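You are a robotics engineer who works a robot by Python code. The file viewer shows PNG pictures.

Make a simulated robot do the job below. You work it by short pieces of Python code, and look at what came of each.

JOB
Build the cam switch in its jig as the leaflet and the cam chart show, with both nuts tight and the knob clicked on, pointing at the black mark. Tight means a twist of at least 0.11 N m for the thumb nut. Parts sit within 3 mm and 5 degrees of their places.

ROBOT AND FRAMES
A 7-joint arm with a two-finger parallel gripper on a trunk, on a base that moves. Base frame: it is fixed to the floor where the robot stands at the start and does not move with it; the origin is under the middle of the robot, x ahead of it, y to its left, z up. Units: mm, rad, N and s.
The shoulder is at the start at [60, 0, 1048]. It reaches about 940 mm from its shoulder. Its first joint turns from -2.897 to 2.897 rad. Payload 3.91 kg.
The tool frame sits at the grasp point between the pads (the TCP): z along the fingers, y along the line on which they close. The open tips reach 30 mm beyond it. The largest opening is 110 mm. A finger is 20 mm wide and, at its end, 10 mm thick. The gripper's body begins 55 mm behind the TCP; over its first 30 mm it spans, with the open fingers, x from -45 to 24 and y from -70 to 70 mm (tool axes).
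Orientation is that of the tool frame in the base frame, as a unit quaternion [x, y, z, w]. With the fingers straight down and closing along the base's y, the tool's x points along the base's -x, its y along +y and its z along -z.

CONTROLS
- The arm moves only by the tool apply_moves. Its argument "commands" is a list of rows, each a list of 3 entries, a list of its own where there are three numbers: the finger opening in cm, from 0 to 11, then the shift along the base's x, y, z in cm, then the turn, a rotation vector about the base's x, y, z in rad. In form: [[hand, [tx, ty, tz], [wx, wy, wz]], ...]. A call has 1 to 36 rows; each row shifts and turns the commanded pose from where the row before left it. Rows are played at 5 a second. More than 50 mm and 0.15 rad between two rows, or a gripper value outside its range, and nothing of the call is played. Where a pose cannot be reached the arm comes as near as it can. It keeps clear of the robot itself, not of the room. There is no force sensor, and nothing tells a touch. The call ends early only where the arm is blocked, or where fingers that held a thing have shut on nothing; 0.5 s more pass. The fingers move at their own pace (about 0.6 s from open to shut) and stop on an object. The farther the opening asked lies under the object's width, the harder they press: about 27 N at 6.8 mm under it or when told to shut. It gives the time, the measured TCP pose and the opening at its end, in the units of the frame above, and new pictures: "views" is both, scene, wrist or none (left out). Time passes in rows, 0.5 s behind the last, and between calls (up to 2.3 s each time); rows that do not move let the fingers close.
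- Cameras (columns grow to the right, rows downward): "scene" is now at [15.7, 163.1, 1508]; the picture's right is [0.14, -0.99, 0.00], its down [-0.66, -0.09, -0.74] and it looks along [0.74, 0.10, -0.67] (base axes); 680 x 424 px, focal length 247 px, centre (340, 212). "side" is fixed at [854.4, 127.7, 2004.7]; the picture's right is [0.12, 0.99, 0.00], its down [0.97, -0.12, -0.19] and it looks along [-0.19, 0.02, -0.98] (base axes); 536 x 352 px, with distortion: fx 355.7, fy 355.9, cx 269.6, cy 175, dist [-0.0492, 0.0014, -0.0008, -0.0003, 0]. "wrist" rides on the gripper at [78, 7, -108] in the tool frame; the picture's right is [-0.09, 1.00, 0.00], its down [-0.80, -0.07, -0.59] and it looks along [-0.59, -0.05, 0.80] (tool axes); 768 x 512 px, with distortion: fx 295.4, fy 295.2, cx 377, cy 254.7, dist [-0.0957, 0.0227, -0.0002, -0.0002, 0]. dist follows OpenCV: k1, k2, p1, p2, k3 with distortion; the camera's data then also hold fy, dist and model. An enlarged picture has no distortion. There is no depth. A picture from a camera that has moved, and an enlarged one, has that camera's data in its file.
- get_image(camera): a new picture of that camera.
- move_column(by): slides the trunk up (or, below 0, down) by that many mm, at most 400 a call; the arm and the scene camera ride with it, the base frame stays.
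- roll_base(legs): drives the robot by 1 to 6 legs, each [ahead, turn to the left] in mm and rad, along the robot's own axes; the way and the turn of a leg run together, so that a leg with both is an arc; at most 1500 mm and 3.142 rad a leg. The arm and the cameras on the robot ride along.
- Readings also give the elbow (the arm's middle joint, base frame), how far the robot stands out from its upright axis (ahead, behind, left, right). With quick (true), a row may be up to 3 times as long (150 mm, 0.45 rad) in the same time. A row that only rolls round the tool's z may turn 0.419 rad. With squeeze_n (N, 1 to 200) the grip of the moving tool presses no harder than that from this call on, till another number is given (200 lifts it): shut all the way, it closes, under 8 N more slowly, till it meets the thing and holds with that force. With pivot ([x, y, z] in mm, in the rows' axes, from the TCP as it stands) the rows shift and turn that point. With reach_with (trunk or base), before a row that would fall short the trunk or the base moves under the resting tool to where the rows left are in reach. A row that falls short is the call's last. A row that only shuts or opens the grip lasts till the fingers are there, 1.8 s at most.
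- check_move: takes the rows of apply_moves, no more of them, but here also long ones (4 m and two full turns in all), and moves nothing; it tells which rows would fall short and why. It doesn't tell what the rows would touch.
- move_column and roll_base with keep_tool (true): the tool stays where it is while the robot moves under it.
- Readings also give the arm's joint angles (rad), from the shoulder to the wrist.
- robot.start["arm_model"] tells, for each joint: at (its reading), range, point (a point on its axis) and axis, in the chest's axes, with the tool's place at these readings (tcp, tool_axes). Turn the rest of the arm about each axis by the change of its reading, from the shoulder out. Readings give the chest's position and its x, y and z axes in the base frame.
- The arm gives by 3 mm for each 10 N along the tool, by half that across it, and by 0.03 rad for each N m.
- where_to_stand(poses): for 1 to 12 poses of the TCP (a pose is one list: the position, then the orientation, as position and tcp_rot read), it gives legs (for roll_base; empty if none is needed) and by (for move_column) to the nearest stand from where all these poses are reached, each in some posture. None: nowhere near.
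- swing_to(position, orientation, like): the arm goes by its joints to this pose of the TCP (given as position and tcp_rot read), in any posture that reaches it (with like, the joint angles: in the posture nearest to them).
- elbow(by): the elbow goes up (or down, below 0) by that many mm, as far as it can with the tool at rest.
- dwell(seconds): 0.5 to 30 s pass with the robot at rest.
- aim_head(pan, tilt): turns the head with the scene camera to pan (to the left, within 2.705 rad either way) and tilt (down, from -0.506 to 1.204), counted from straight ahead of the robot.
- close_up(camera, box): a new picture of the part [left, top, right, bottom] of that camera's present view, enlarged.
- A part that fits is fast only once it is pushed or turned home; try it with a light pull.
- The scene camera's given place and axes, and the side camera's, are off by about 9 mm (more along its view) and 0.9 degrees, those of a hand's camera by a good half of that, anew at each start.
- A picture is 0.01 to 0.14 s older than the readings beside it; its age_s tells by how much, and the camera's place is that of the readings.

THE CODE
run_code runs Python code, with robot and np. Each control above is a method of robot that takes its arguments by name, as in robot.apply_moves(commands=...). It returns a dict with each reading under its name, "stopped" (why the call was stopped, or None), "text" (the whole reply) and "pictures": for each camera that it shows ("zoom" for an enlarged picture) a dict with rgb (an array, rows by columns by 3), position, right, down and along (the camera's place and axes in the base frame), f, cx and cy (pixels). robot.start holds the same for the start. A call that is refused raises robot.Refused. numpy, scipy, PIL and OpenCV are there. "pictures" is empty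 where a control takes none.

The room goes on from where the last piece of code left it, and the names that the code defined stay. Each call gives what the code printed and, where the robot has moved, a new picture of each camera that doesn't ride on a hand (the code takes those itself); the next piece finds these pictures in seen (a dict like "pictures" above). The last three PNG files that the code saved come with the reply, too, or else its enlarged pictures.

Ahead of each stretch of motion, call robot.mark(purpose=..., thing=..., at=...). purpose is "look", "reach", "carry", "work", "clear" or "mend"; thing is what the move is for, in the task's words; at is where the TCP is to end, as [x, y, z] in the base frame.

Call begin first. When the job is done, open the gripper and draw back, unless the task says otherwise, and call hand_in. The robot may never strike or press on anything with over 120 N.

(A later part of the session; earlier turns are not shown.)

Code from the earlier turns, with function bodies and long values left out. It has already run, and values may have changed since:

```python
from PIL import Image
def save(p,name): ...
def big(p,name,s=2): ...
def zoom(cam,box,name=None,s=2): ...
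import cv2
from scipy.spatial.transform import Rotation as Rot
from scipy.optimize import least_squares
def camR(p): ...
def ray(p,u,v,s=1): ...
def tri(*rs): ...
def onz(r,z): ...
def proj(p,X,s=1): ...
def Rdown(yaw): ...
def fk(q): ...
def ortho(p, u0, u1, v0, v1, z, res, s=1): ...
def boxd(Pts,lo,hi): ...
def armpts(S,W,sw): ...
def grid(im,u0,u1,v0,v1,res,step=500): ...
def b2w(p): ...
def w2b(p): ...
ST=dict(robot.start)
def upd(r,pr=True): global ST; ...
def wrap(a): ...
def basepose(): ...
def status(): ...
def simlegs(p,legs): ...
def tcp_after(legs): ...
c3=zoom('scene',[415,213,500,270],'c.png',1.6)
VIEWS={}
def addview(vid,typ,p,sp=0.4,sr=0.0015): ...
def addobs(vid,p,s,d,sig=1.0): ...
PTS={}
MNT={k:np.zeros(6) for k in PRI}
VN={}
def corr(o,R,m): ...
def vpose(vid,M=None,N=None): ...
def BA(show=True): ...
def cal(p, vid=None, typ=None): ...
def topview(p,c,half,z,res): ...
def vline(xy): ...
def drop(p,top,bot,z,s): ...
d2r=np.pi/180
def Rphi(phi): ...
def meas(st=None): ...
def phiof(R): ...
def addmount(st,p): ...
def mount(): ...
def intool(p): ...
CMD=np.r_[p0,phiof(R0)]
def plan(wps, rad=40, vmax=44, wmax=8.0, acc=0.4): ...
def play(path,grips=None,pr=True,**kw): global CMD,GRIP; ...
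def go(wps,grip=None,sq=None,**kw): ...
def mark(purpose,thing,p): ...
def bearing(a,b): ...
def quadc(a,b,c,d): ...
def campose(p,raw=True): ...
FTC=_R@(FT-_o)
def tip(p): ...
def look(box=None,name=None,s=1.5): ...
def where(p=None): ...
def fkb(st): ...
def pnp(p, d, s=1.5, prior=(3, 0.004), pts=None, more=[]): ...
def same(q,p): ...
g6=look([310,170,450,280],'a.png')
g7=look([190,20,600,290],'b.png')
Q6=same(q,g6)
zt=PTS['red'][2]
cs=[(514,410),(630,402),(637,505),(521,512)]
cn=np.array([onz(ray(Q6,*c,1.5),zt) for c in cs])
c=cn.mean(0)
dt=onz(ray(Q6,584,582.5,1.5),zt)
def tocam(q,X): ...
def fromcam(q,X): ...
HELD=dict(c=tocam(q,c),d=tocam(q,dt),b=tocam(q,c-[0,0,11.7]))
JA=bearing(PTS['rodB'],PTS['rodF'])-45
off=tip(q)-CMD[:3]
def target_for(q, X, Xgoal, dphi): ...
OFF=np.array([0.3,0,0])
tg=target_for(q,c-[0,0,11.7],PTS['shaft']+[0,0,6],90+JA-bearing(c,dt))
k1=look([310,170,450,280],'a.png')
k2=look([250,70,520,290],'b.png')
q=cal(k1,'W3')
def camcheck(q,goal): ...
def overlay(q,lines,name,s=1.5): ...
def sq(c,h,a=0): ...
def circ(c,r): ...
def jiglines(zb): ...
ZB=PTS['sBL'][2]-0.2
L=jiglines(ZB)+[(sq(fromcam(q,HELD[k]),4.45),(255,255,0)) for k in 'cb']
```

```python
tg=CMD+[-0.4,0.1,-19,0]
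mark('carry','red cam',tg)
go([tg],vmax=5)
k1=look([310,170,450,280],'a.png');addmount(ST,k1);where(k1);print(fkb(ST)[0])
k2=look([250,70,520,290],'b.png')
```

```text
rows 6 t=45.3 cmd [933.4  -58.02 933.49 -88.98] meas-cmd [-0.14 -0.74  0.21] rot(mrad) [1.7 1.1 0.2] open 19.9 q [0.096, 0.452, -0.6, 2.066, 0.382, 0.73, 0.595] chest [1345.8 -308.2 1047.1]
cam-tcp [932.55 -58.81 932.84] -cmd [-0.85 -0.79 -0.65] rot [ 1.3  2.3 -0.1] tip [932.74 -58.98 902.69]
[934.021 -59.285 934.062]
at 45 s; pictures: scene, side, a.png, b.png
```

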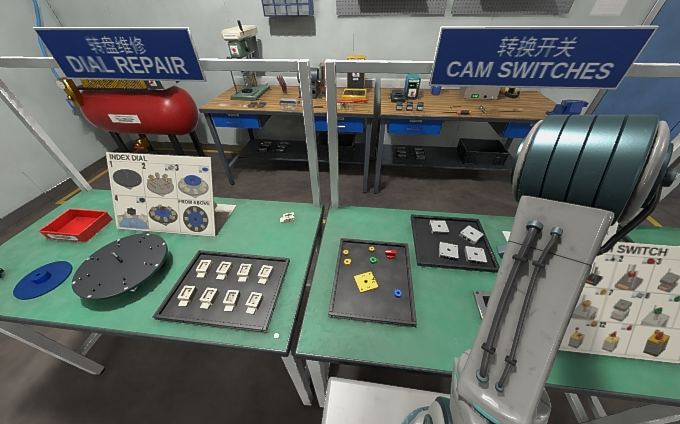

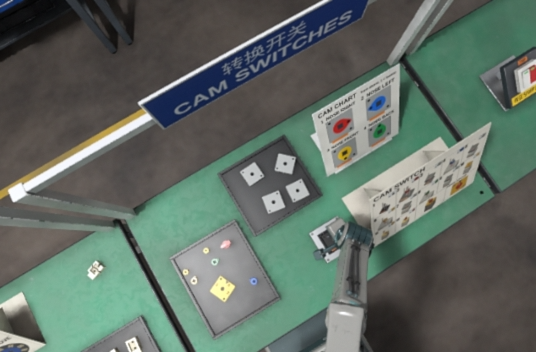

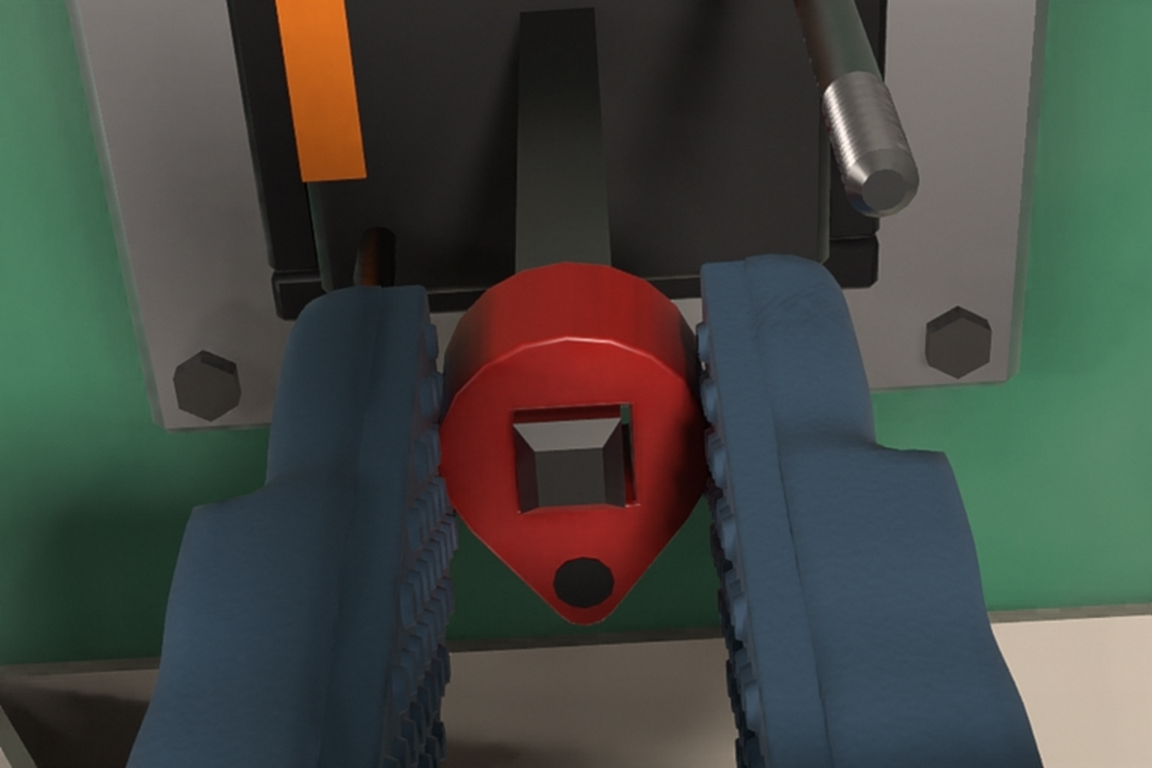

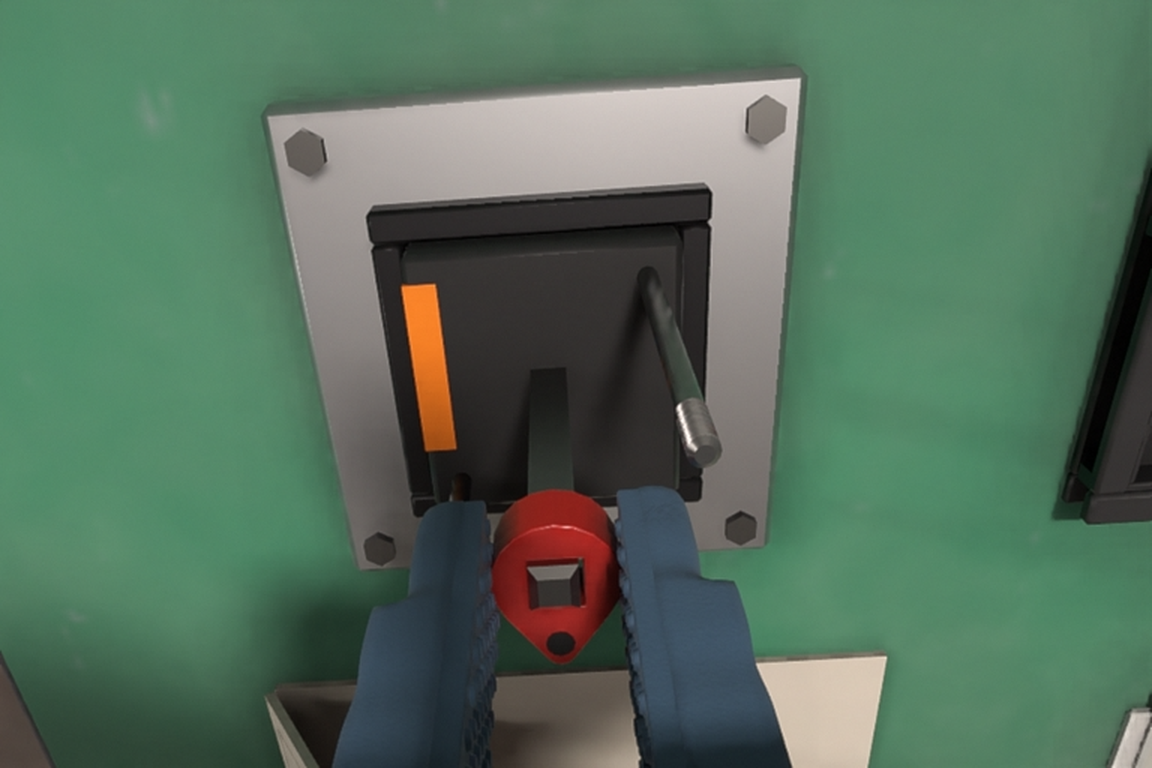

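```python
addview('W4','wrist',k1,1,0.002)
addobs('W4',k1,1.5,dict(rodB=(883.5,190),boltFR=(207,391),boltBR=(958.5,349),sFR=(302,182),sBR=(366,177.5),shaft=quadc((533,452),(603,447),(606,503),(537,507))))
addobs('W4',k2,1.5,dict(boltFL=(305,153),boltBL=(766.5,119.5),sFL=(402,287),sBL=(435,284)))
BA(False);q=cal(k1,'W4');e=camcheck(q,90)
ZB=PTS['sBL'][2]-0.2
pb=look([300,270,460,380],'c.png')
b=fromcam(q,HELD['b']);dz=ZB+6-b[2];print(ZB,dz,PTS['rodB'][2]-ZB)
tg=CMD+[-e[0]+0.15,-e[1],dz,0]
mark('carry','red cam',tg)
go([tg],vmax=14)
k1=look([310,170,450,280],'a.png');addmount(ST,k1);where(k1);print(fkb(ST)[0])
k2=look([230,100,540,340],'b.png')
```

```text
bottom-shaft [ -0.49  -0.59 -13.59] top-shaft [-0.49 -0.51 -1.89] rodmid-shaft [0.02 0.08 1.39] angle err 0.06 tip-cmd [ -0.06  -0.14 -30.52]
825.7807204862954 -68.11369359124728 89.0933808768101
rows 8 t=47.3 cmd [934.04 -57.42 865.38 -88.98] meas-cmd [ 1.45  0.19 -0.28] rot(mrad) [1.7 1.1 0.2] open 19.9 q [0.194, 0.585, -0.49, 2.098, 0.504, 0.572, 0.485] chest [1345.7 -308.1 1047.1]
cam-tcp [935.24 -56.62 865.57] -cmd [1.2  0.81 0.19] rot [ 0.2  3.1 -1.4] tip [935.39 -56.39 835.62]
[935.671 -57.867 865.219]
at 47 s; pictures: scene, side, c.png, a.png, b.png
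```

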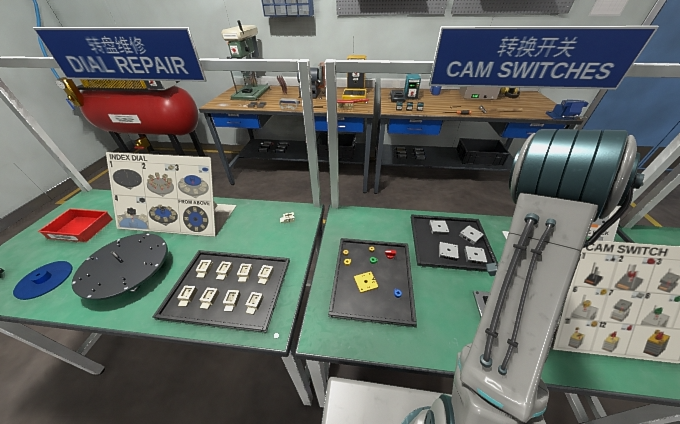

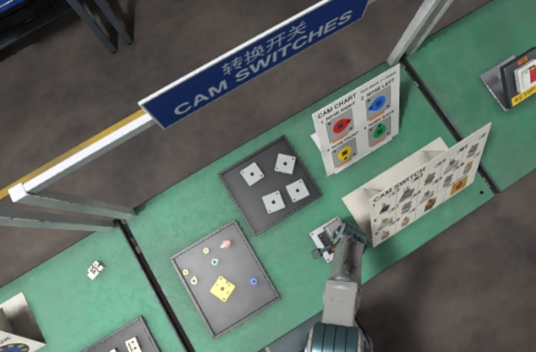

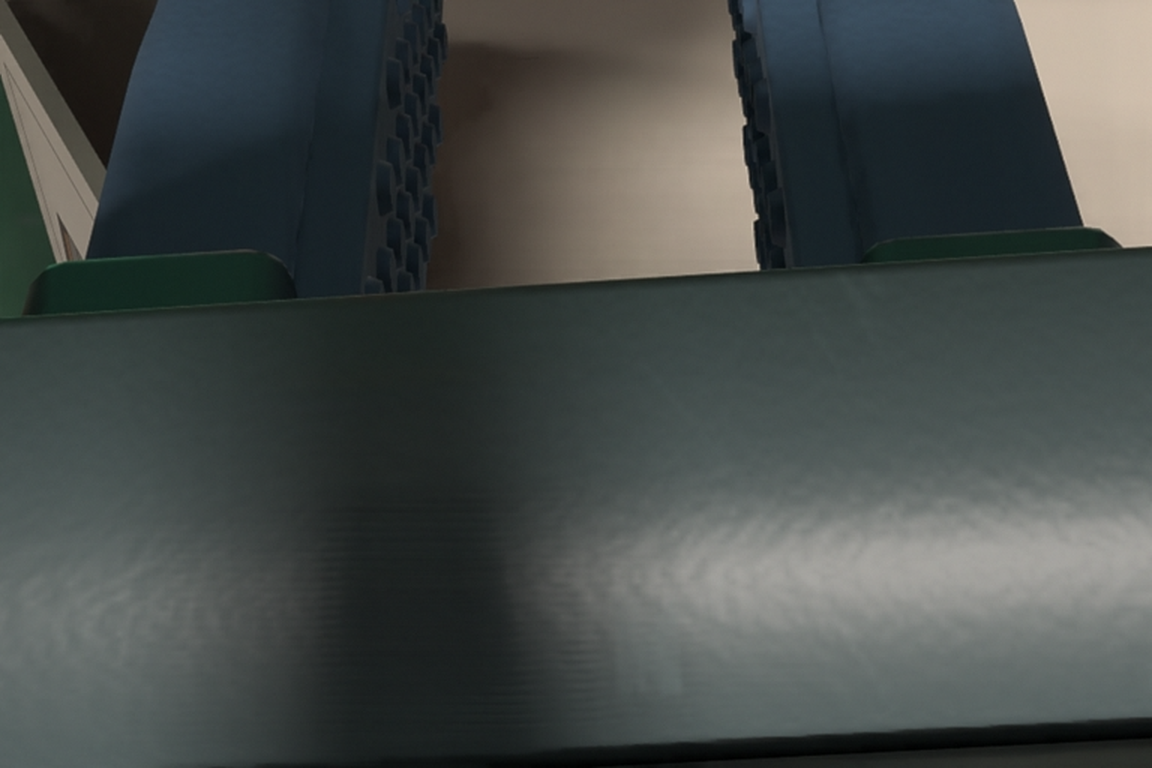

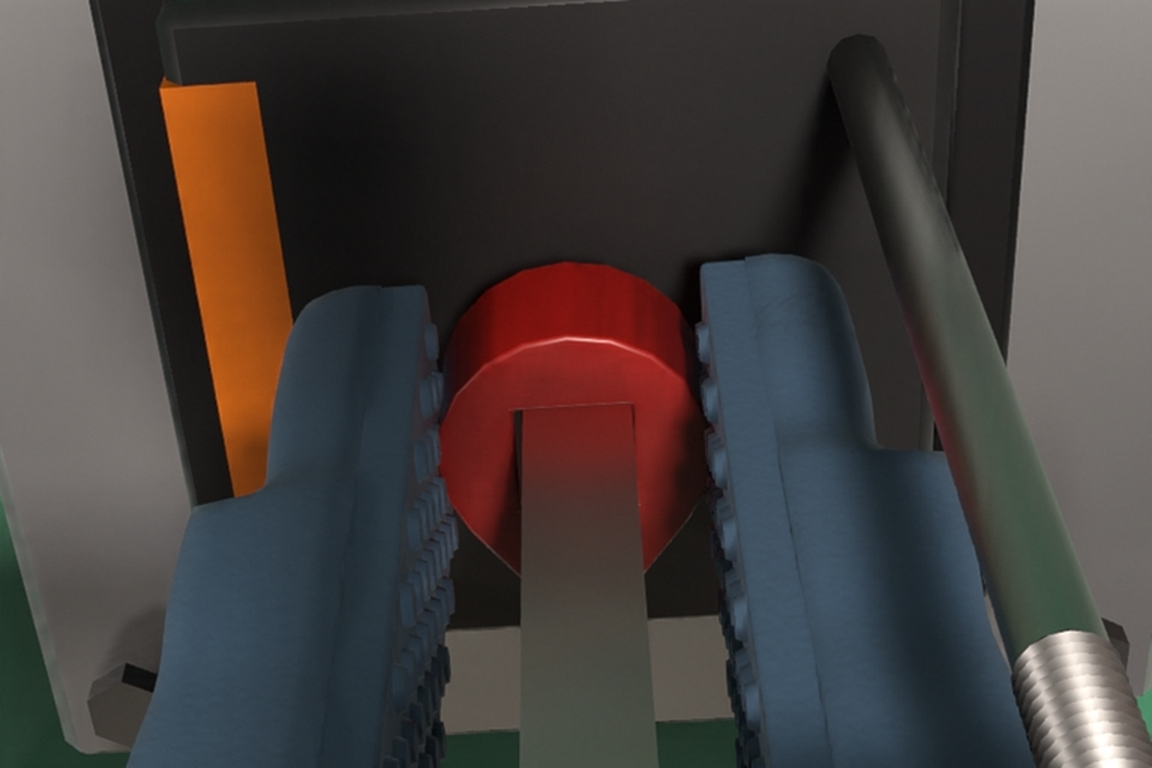

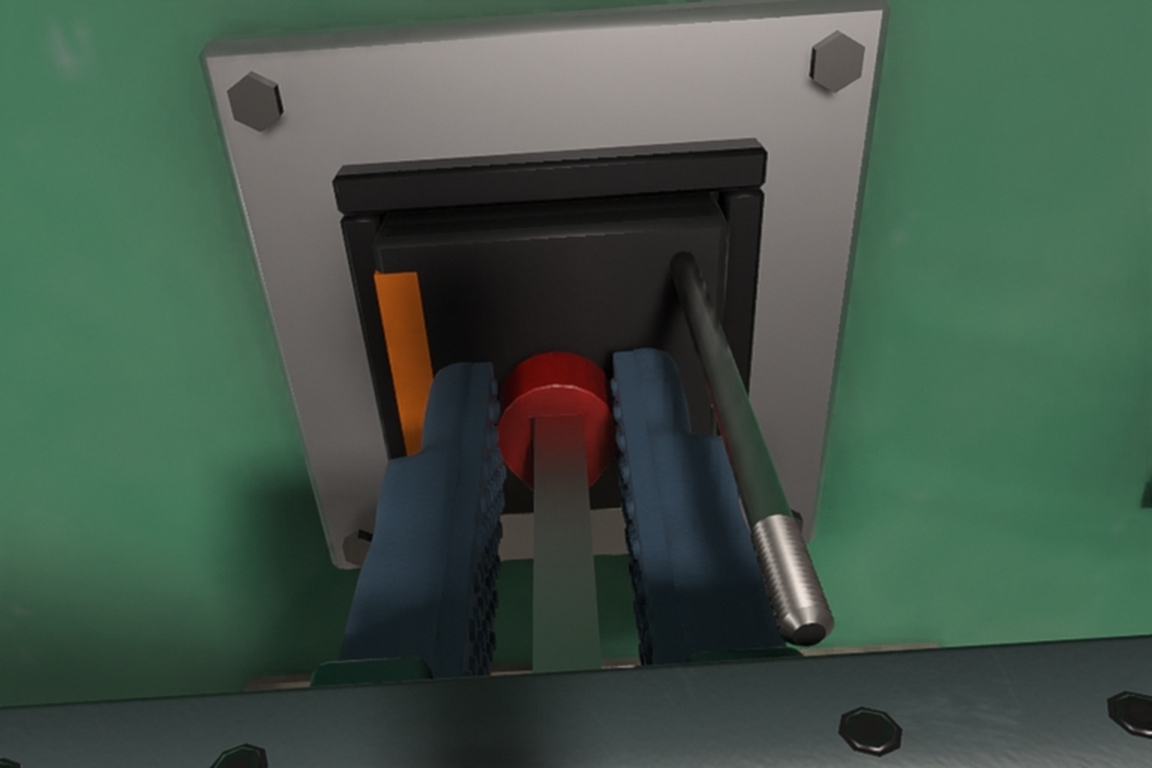

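```python
def plan(wps,rad=40,vmax=46,wmax=8.2,up=(0.3,0.7),dn=(0.04,0.16,0.38,0.7),start=None):
    P=[(CMD if start is None else np.array(start,float)).copy()]+[np.array(x,float) for x in wps];pts=[P[0]]
    for i in range(1,len(P)-1):
        a,b,c=P[i-1],P[i],P[i+1];la=np.linalg.norm((b-a)[:3]);lc=np.linalg.norm((c-b)[:3])
        r=rad[i-1] if hasattr(rad,'__len__') else rad
        s=b+(a-b)*min(0.5,r/max(la,1e-6));e=b+(c-b)*min(0.5,r/max(lc,1e-6))
        for t in np.linspace(0,1,15): pts.append((1-t)**2*s+2*t*(1-t)*b+t*t*e)
    pts.append(P[-1]);pts=np.array(pts);d=np.diff(pts,axis=0)
    c=np.r_[0,np.cumsum(np.maximum(np.linalg.norm(d[:,:3],axis=1)/vmax,np.abs(d[:,3])/wmax))];L=c[-1]
    n=1
    while True:
        sp=np.array([min(up[k] if k<len(up) else 1,dn[n-1-k] if n-1-k<len(dn) else 1) for k in range(n)])
        if sp.sum()>=L: break
        n+=1
    s=np.cumsum(sp)/sp.sum()*L
    return np.array([np.interp(s,c,pts[:,j]) for j in range(4)]).T
BA(False)
FLOOR=PTS['blue'][2]-11.7
def tipoff(phi):
    o,R=corr(*mount(),MNT['wrist']);return Rphi(phi)@(o+R.T@FTC)
print('tip in tool',Rphi(0).T@tipoff(0),'floor',FLOOR)
OFF=np.array([0.2,0,0.])
def cmd_for_tip(X,phi): return np.r_[np.array(X)-tipoff(phi)-OFF,phi]
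def hb(k): return bearing(PTS[k+'_1'],PTS[k+'_2'])
print([hb(k) for k in('pA','pB','pC','pD')])
C3=cal(c3,'C');print('plate tray floor edge',[onz(ray(C3,*uv,1.6),FLOOR).round(1) for uv in[(28,64),(762,114),(985,650)]])
tg=cmd_for_tip([*PTS['pA'][:2],FLOOR+7.5],hb('pA')-135)
print(tg,robot.check_move(commands=[[7.4,[float(x) for x in b2w(tg[:3]+[0,0,60]-CMD[:3])/10],[0,0,0]],[7.4,[0,0,-6],[0,0,0]]])['text'])
a=CMD+[0,0,-1.5,0];top=np.r_[CMD[:2],985,CMD[3]]
mark('clear','red cam',a)
play([a,a],[30,30])
look([310,170,450,280],'c.png')
mark('reach','grey plate',tg)
path=plan([top,tg+[20,5,75,0],tg+[0,0,35,0],tg],rad=[28,50,20])
play(path,[30 if (x[2]<955 and x[0]>900) else 74 for x in path])
k1=look([270,140,490,300],'a.png');addmount(ST,k1);where(k1);print(fkb(ST)[0])
k2=look([130,10,560,300],'b.png')
```

```text
tip in tool [-0.222 -0.245 29.949] floor 802.3545392834469
[np.float64(48.0658037908411), np.float64(90.04594111378357), np.float64(129.3809875235597), np.float64(125.37951081153197)]
plate tray floor edge [array([ 555.8, -258.7,  802.4]), array([556.2, -14. , 802.4]), array([776.5, -15.2, 802.4])]
[ 608.246 -171.552  839.804  -86.934] every row is in reach
rows 2 t=47.9 cmd [934.04 -57.42 863.88 -88.98] meas-cmd [ 0.49 -0.48 -0.88] rot(mrad) [ 1.7  1.1 -2.5] open 29.8 q [0.195, 0.588, -0.489, 2.098, 0.506, 0.569, 0.485] chest [1345.9 -308.2 1047.1]
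rows 15 t=51.2 cmd [ 608.25 -171.55  839.8   -86.93] meas-cmd [ 0.13 -1.02  0.2 ] rot(mrad) [ 1.1 -1.7 -5. ] open 73.8 q [-0.014, 1.185, -0.464, 0.902, 0.471, 1.14, 1.119] chest [1345.7 -308.2 1047.5]
cam-tcp [ 607.38 -172.17  839.14] -cmd [-0.87 -0.62 -0.66] rot [ 2.   0.  -4.2] tip [ 607.48 -171.82  809.08]
[ 609.001 -172.779  839.437]
at 51 s; pictures: scene, side, c.png, a.png, b.png
```

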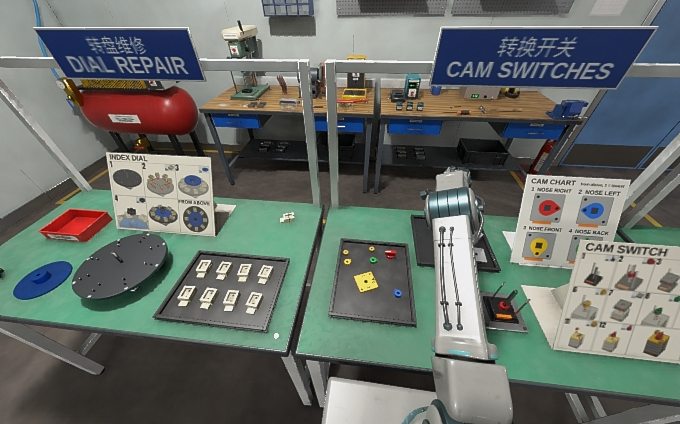

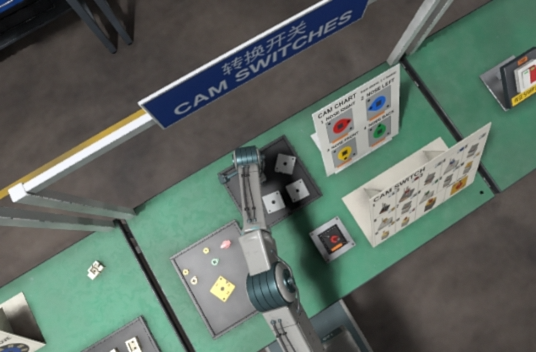

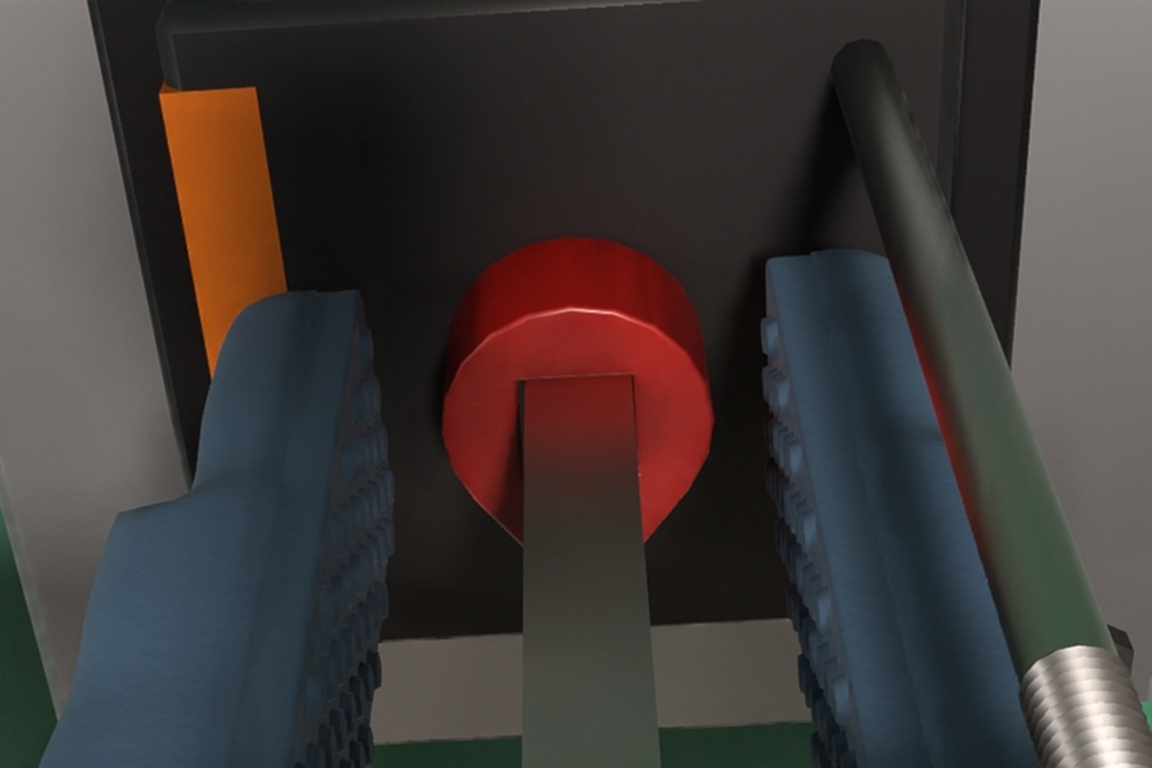

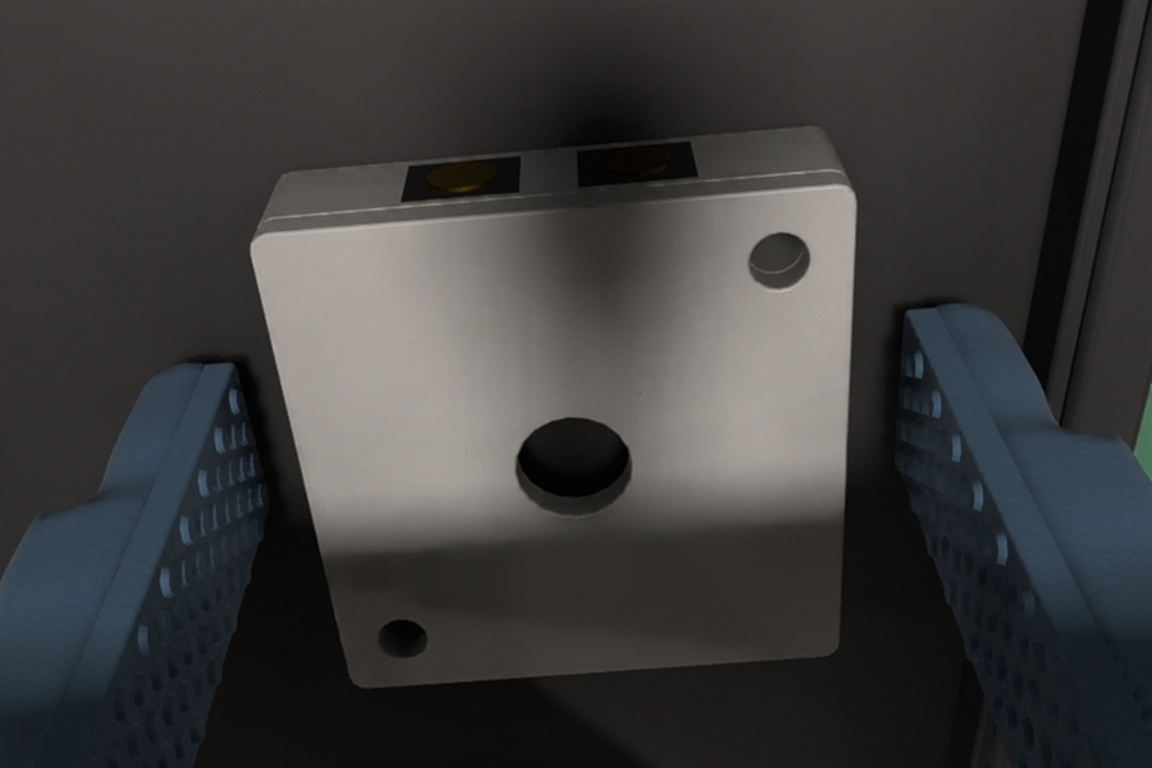

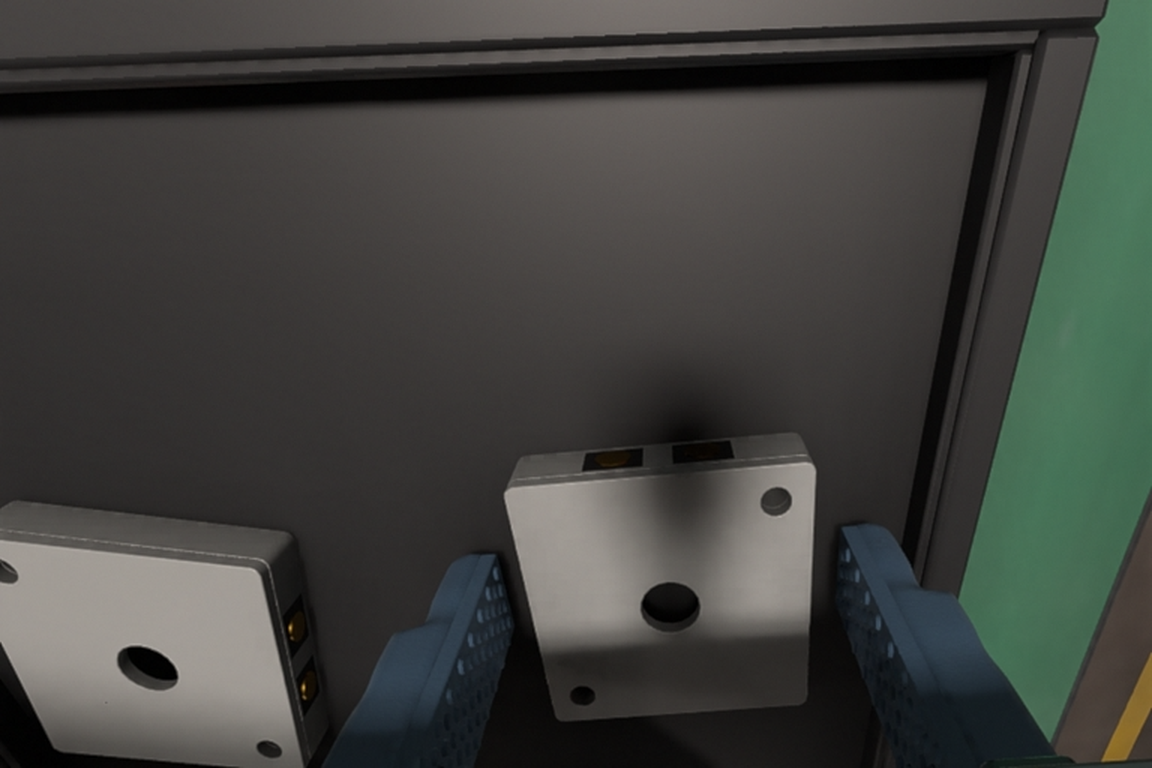

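```python
addview('W5','wrist',k1,1,0.002)
addobs('W5',k1,1.5,dict(pA=(573.8,468.5),pA_1=(779,262),pA_2=(402.5,638.5)))
addobs('W5',k2,1.5,dict(pD=(148,668),pD_2=(269,749)))
BA(False);q=cal(k1,'W5');FLOOR=PTS['blue'][2]-11.7
print(tip(q)-PTS['pA'],tip(q)[2]-FLOOR,tip(q)-CMD[:3],VN['W5'])
zoom('scene',[478,278,545,332],'b.png',1.4)
mark('reach','grey plate',CMD)
play([CMD],[0])
k3=look([270,140,490,300],'a.png');addmount(ST,k3);where(k3)
```

```text
[-0.052 -1.44  -9.839] 6.758769955607704 [ -0.025  -0.911 -31.006] [-0.628 -0.423 -0.177  0.    -0.    -0.001]
rows 1 t=52.2 cmd [ 608.25 -171.55  839.8   -86.93] meas-cmd [0.53 0.11 0.1 ] rot(mrad) [ 1.1 -1.7 -5. ] open 59.8 q [-0.012, 1.185, -0.463, 0.901, 0.471, 1.141, 1.119] chest [1345.8 -308.2 1047.5]
cam-tcp [ 608.74 -171.58  840.37] -cmd [ 0.49 -0.03  0.56] rot [ 1.7  1.5 -3.8] tip [ 608.85 -171.39  810.2 ]
at 52 s; pictures: scene, side, b.png, a.png
```

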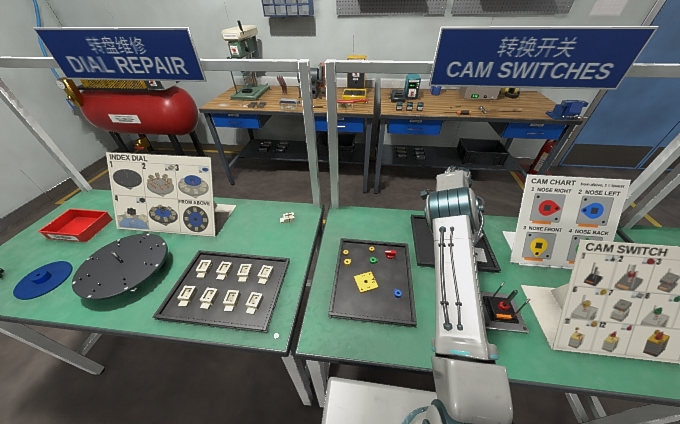

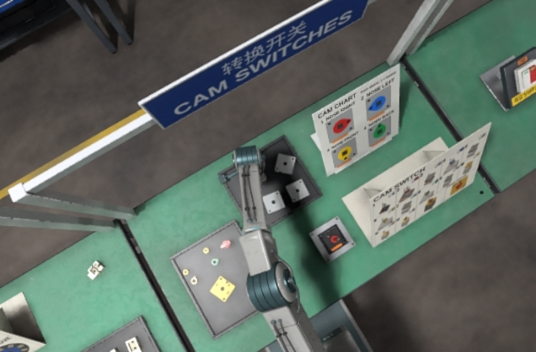

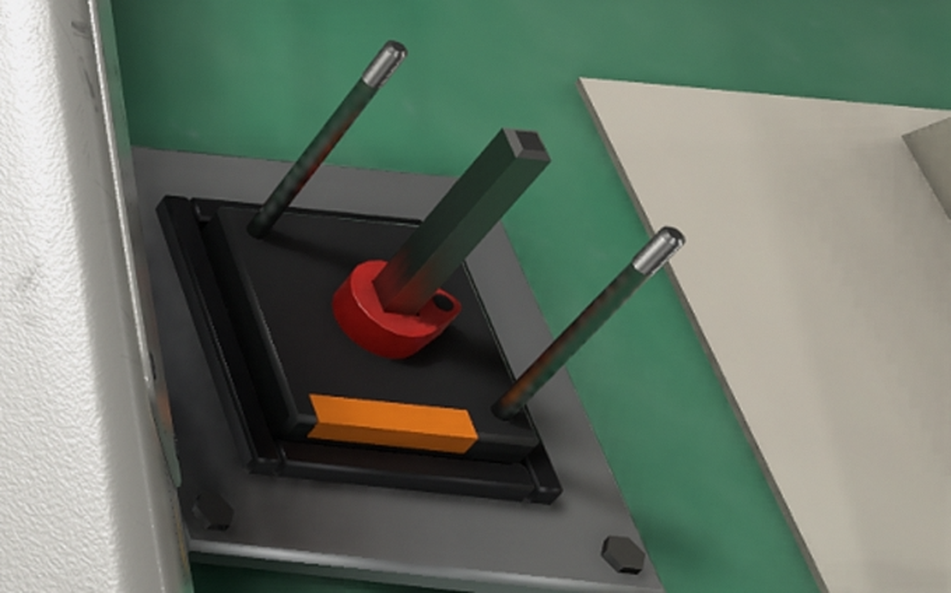

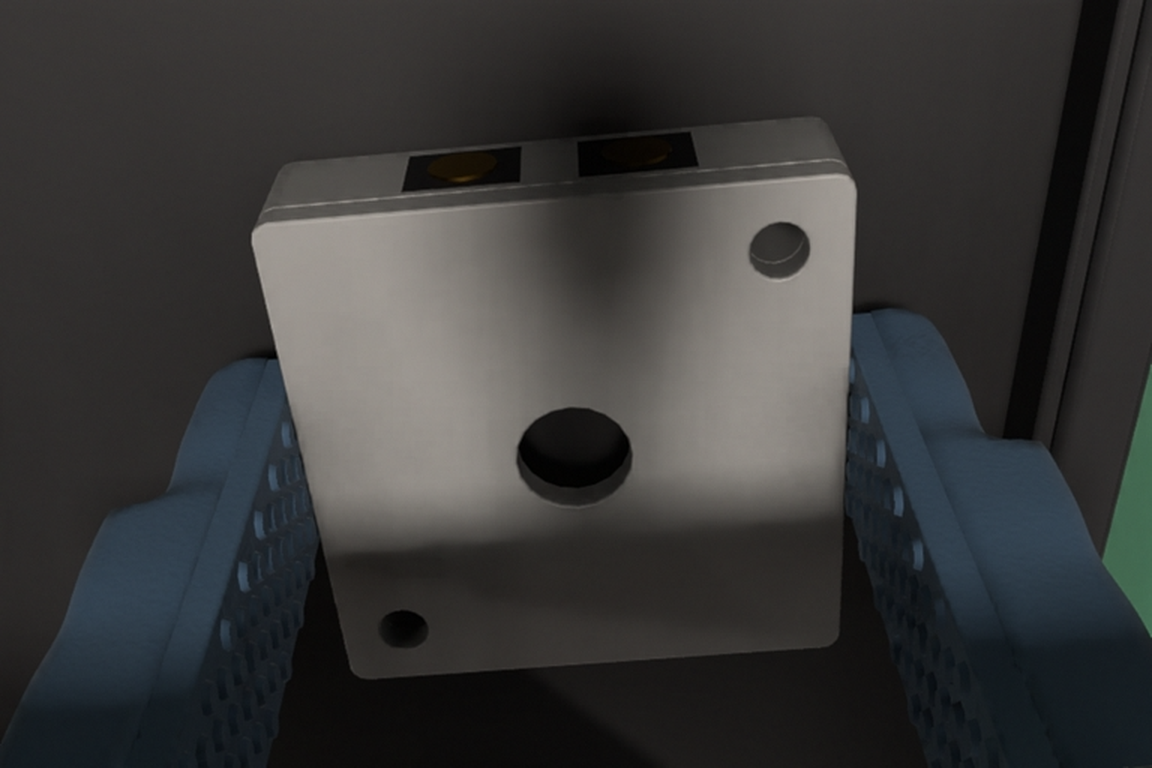

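```python
def hold_plate(p,k,c,h1,h2,th=16.5):
    global HELD
    q=pnp(p,{k:c,k+'_1':h1,k+'_2':h2},prior=(3,0.003))
    HELD=dict(c=tocam(q,PTS[k]),h1=tocam(q,PTS[k+'_1']),h2=tocam(q,PTS[k+'_2']),b=tocam(q,PTS[k]-[0,0,th]))
    print('tip-part',(tip(q)-PTS[k]).round(2),'tip-cmd',(tip(q)-CMD[:3]).round(2));return q
def cam2tool(X):
    o,R=corr(*mount(),MNT['wrist']);return o+R.T@X
def cmd_for_held(key,X,a,b,goal,near):
    # commanded pose that puts held point key at X with bearing a->b equal to goal
    d=Rphi(0)@(cam2tool(HELD[b])-cam2tool(HELD[a]));phi=goal-np.arctan2(d[1],d[0])/d2r
    phi=near+np.degrees(wrap((phi-near)*d2r))
    return np.r_[np.array(X)-Rphi(phi)@cam2tool(HELD[key])-OFF,phi]
q=hold_plate(k3,'pA',(574.7,457.3),(779.5,251.5),(403.5,629))
JA=bearing(PTS['rodB'],PTS['rodF'])-45
AXP=(PTS['rodF']+PTS['rodB'])/2
tg=cmd_for_held('b',AXP+[0,0,4],'h1','h2',45+JA,-90);print(tg)
mark('carry','grey plate',tg)
go([CMD+[0,0,70,0],tg+[-110,-30,28,0],tg+[0,0,22,0],tg],rad=[45,50,20])
k1=look([270,140,490,300],'a.png');addmount(ST,k1);where(k1);print(fkb(ST)[0])
k2=look([280,75,490,215],'b.png')
```

```text
pnp corr [ 0.46 -0.51  0.02  0.09  0.3  -0.3 ] res 0.5
tip-part [ 0.06 -0.77 -8.76] tip-cmd [  0.09  -0.24 -29.92]
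[933.439 -56.966 956.54  -90.253]
rows 14 t=55.3 cmd [933.44 -56.97 956.54 -90.25] meas-cmd [ 1.68 -1.09  0.36] rot(mrad) [4.4 0.5 0.7] open 59.8 q [0.065, 0.414, -0.639, 2.049, 0.347, 0.78, 0.642] chest [1346.  -307.6 1047.6]
cam-tcp [934.35 -56.85 956.14] -cmd [ 0.91  0.12 -0.4 ] rot [ 2.2  3.2 -0.1] tip [934.33 -56.54 925.9 ]
[934.916 -57.305 956.041]
at 55 s; pictures: scene, side, a.png, b.png
```

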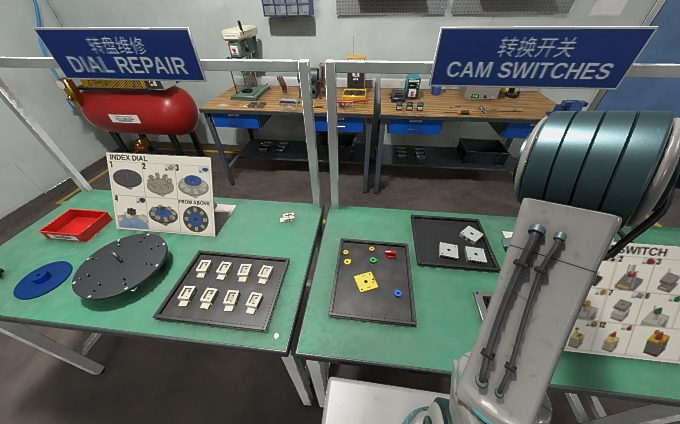

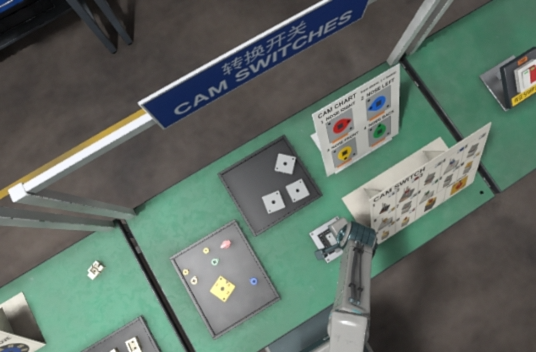

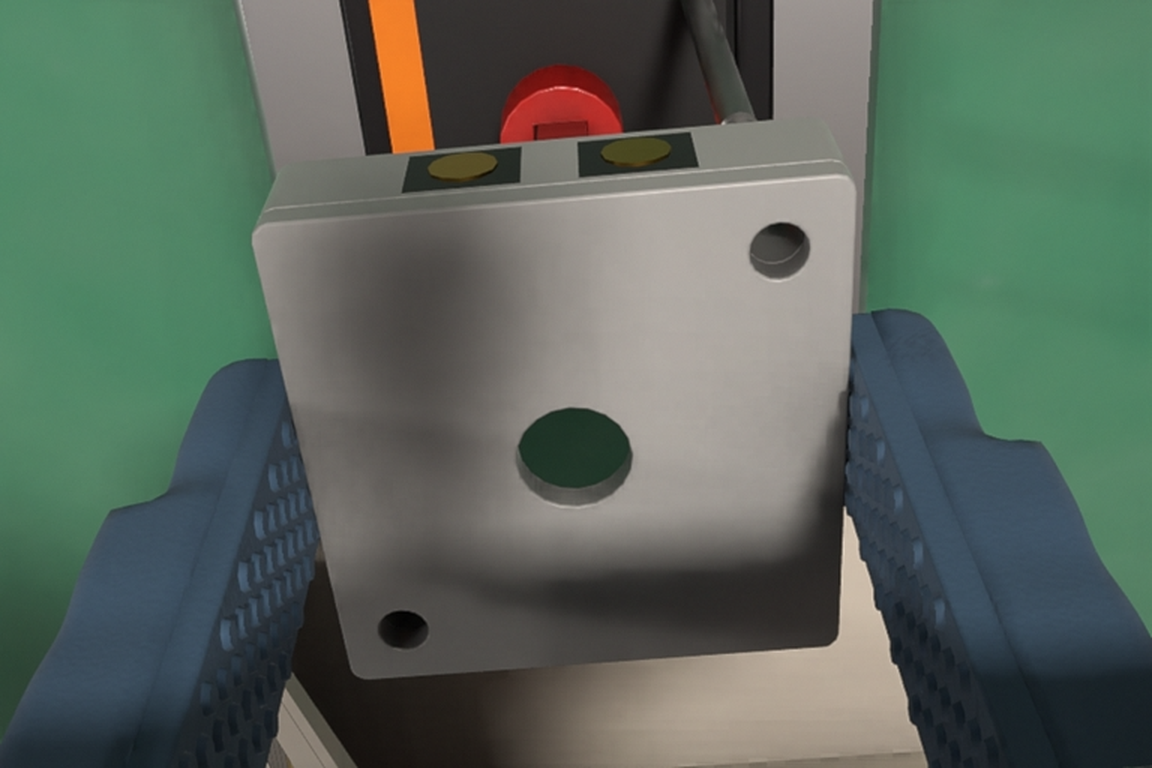

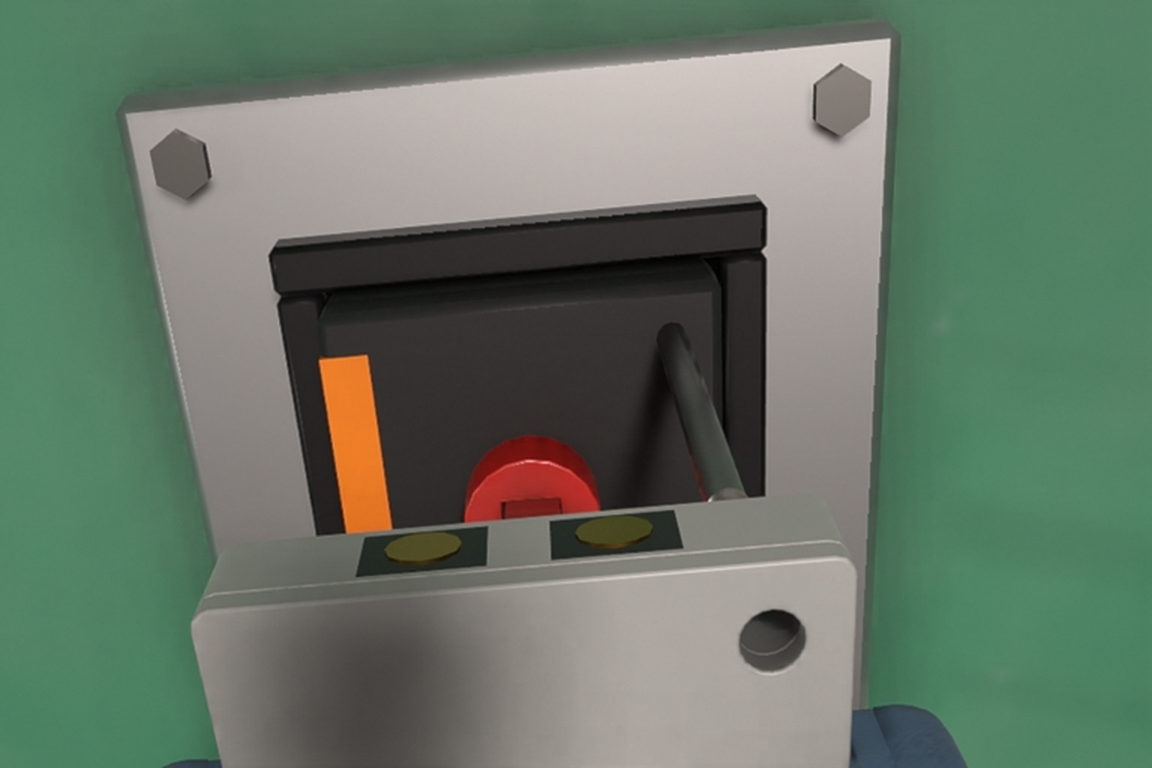

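```python
PTS['rodB0']=np.r_[PTS['rodB'][:2],ZB];PTS['rodF0']=np.r_[PTS['rodF'][:2],ZB]
q=pnp(k2,dict(boltFL=(178.5,165),boltBL=(842.5,101),sFL=(320,360.5),sBL=(367.5,355)),prior=(1,0.0015))
def platecheck(q,th=16.5):
    h1,h2,c,b=[fromcam(q,HELD[k]) for k in('h1','h2','c','b')];dn=b-c
    if np.linalg.norm(h1-PTS['rodB'])>np.linalg.norm(h2-PTS['rodB']): h1,h2=h2,h1
    print('holeB-rod',(h1+dn-PTS['rodB']).round(2),'holeF-rod',(h2+dn-PTS['rodF']).round(2),'angle err',round(bearing(h1,h2)-45-JA,2),'tilt',(dn[:2]/th*1000).round(1),'tip-cmd',(tip(q)-CMD[:3]).round(2))
    return b-AXP,bearing(h1,h2)-45-JA
e,ea=platecheck(q)
def rodlines():
    L=[]
    for k in('rodF','rodB'):
        for dz in(15.8,40,65): L.append((circ(PTS[k]-[0,0,dz],2.5),(0,255,0)))
    return L
overlay(q,jiglines(ZB)+rodlines()+[(circ(fromcam(q,HELD['h1']),3),(255,255,0)),(circ(fromcam(q,HELD['h1'])-[0,0,16.5],3),(255,255,0))],'a.png')
```

```text
pnp corr [ 0.27 -0.57  1.25 -0.41 -0.26  0.44] res 2.2
holeB-rod [0.35 0.66 2.25] holeF-rod [0.28 0.53 2.17] angle err -0.04 tilt [-2.1  0.7] tip-cmd [  0.68   0.78 -31.95]
at 55 s; pictures: a.png
```

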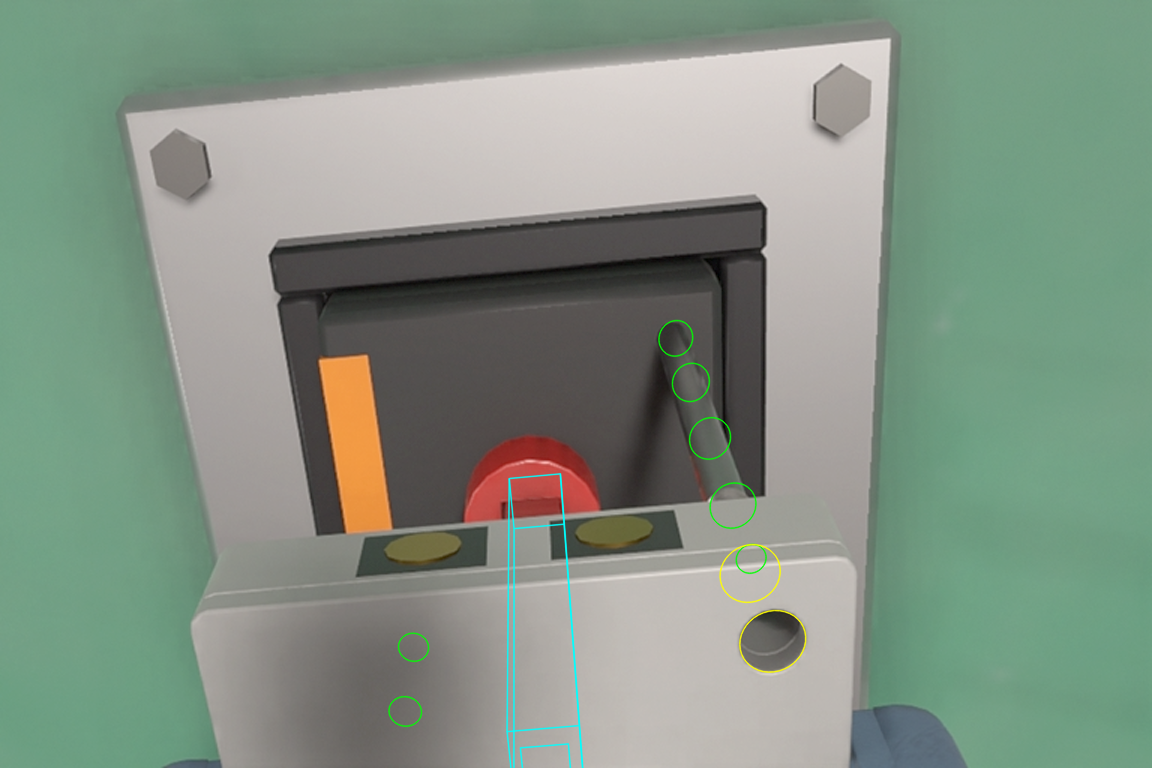

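```python
q=pnp(k2,dict(boltFL=(178.5,165),boltBL=(842.5,101)),prior=(1,0.0015));e,ea=platecheck(q)
print(onz(ray(q,320,360.5,1.5),PTS['sFL'][2])-PTS['sFL'],onz(ray(q,367.5,355,1.5),PTS['sFL'][2])-PTS['sBL'],onz(ray(q,673,341,1.5),ZB)-PTS['rodB0'])
tg=CMD+[0.2,0.3,-21,0]
mark('carry','grey plate',tg)
play([CMD+[0.2,0.3,-z,0] for z in(3,6,9,13,18,21)])
k1=look([270,140,490,300],'a.png');addmount(ST,k1);where(k1);print(fkb(ST)[0])
```

```text
pnp corr [ 0.16  0.1   0.6  -0.22  0.12 -0.01] res 0.2
holeB-rod [0.45 0.77 3.16] holeF-rod [0.35 0.67 3.07] angle err -0.01 tilt [-2.1  0.5] tip-cmd [  0.75   0.9  -31.04]
[0.252 0.711 0.   ] [ 0.444  0.507 -0.069] [0.372 0.718 0.   ]
rows 6 t=56.8 cmd [933.64 -56.67 935.54 -90.25] meas-cmd [ 0.45 -1.25 -0.24] rot(mrad) [ 3.4  2.2 -2. ] open 59.8 q [0.093, 0.454, -0.611, 2.063, 0.386, 0.733, 0.611] chest [1346.2 -307.6 1047.6]
cam-tcp [933.84 -56.55 934.63] -cmd [ 0.21  0.12 -0.91] rot [ 3.7  2.1 -2.8] tip [933.84 -56.08 904.33]
[934.77  -56.485 935.041]
at 57 s; pictures: scene, side, a.png
```

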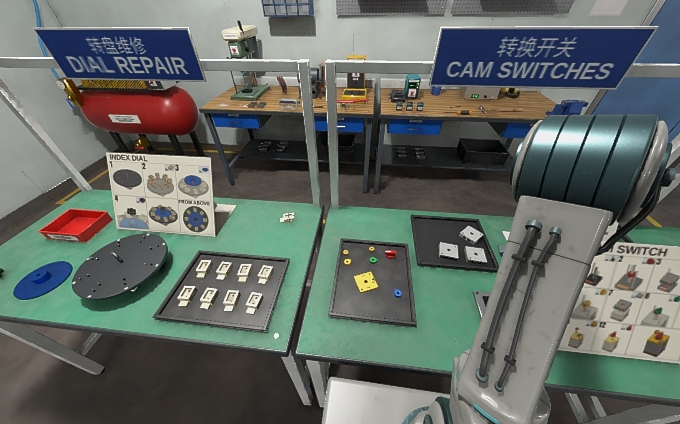

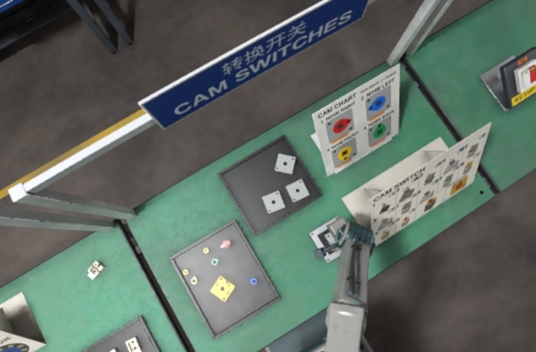

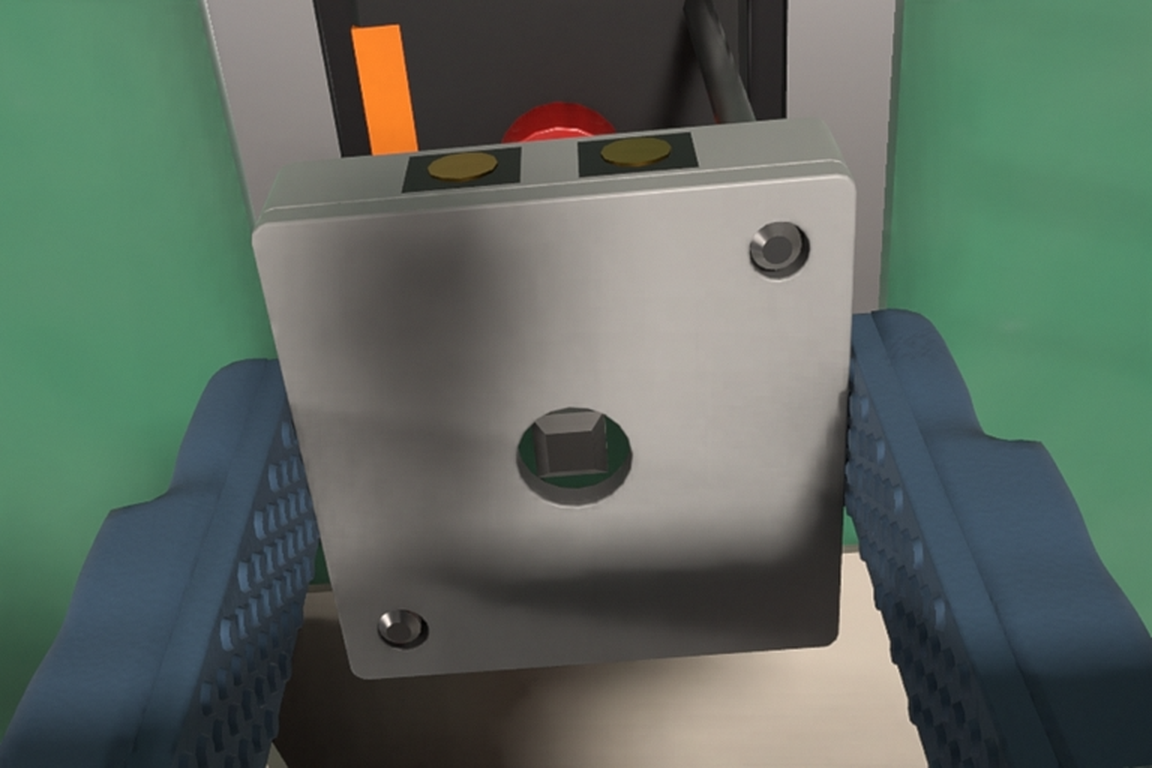

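```python
tg=np.r_[CMD[0]+0.1,CMD[1]-0.4,863.9,CMD[3]+0.1]
mark('carry','grey plate',tg)
go([tg],vmax=16,dn=(0.15,0.4,0.7))
k1=look([270,140,490,300],'a.png');addmount(ST,k1);where(k1);print(fkb(ST)[0])
k2=look([230,100,540,340],'b.png')
```

```text
rows 8 t=58.7 cmd [933.74 -57.07 863.9  -90.15] meas-cmd [-0.38 -0.75  0.2 ] rot(mrad) [ 3.4  2.2 -3.8] open 59.8 q [0.187, 0.593, -0.496, 2.093, 0.511, 0.572, 0.508] chest [1346.2 -307.7 1047.7]
cam-tcp [933.35 -57.37 864.57] -cmd [-0.38 -0.3   0.67] rot [ 2.1  0.2 -3.2] tip [933.41 -56.91 834.3 ]
[933.941 -57.447 863.613]
at 59 s; pictures: scene, side, a.png, b.png
```

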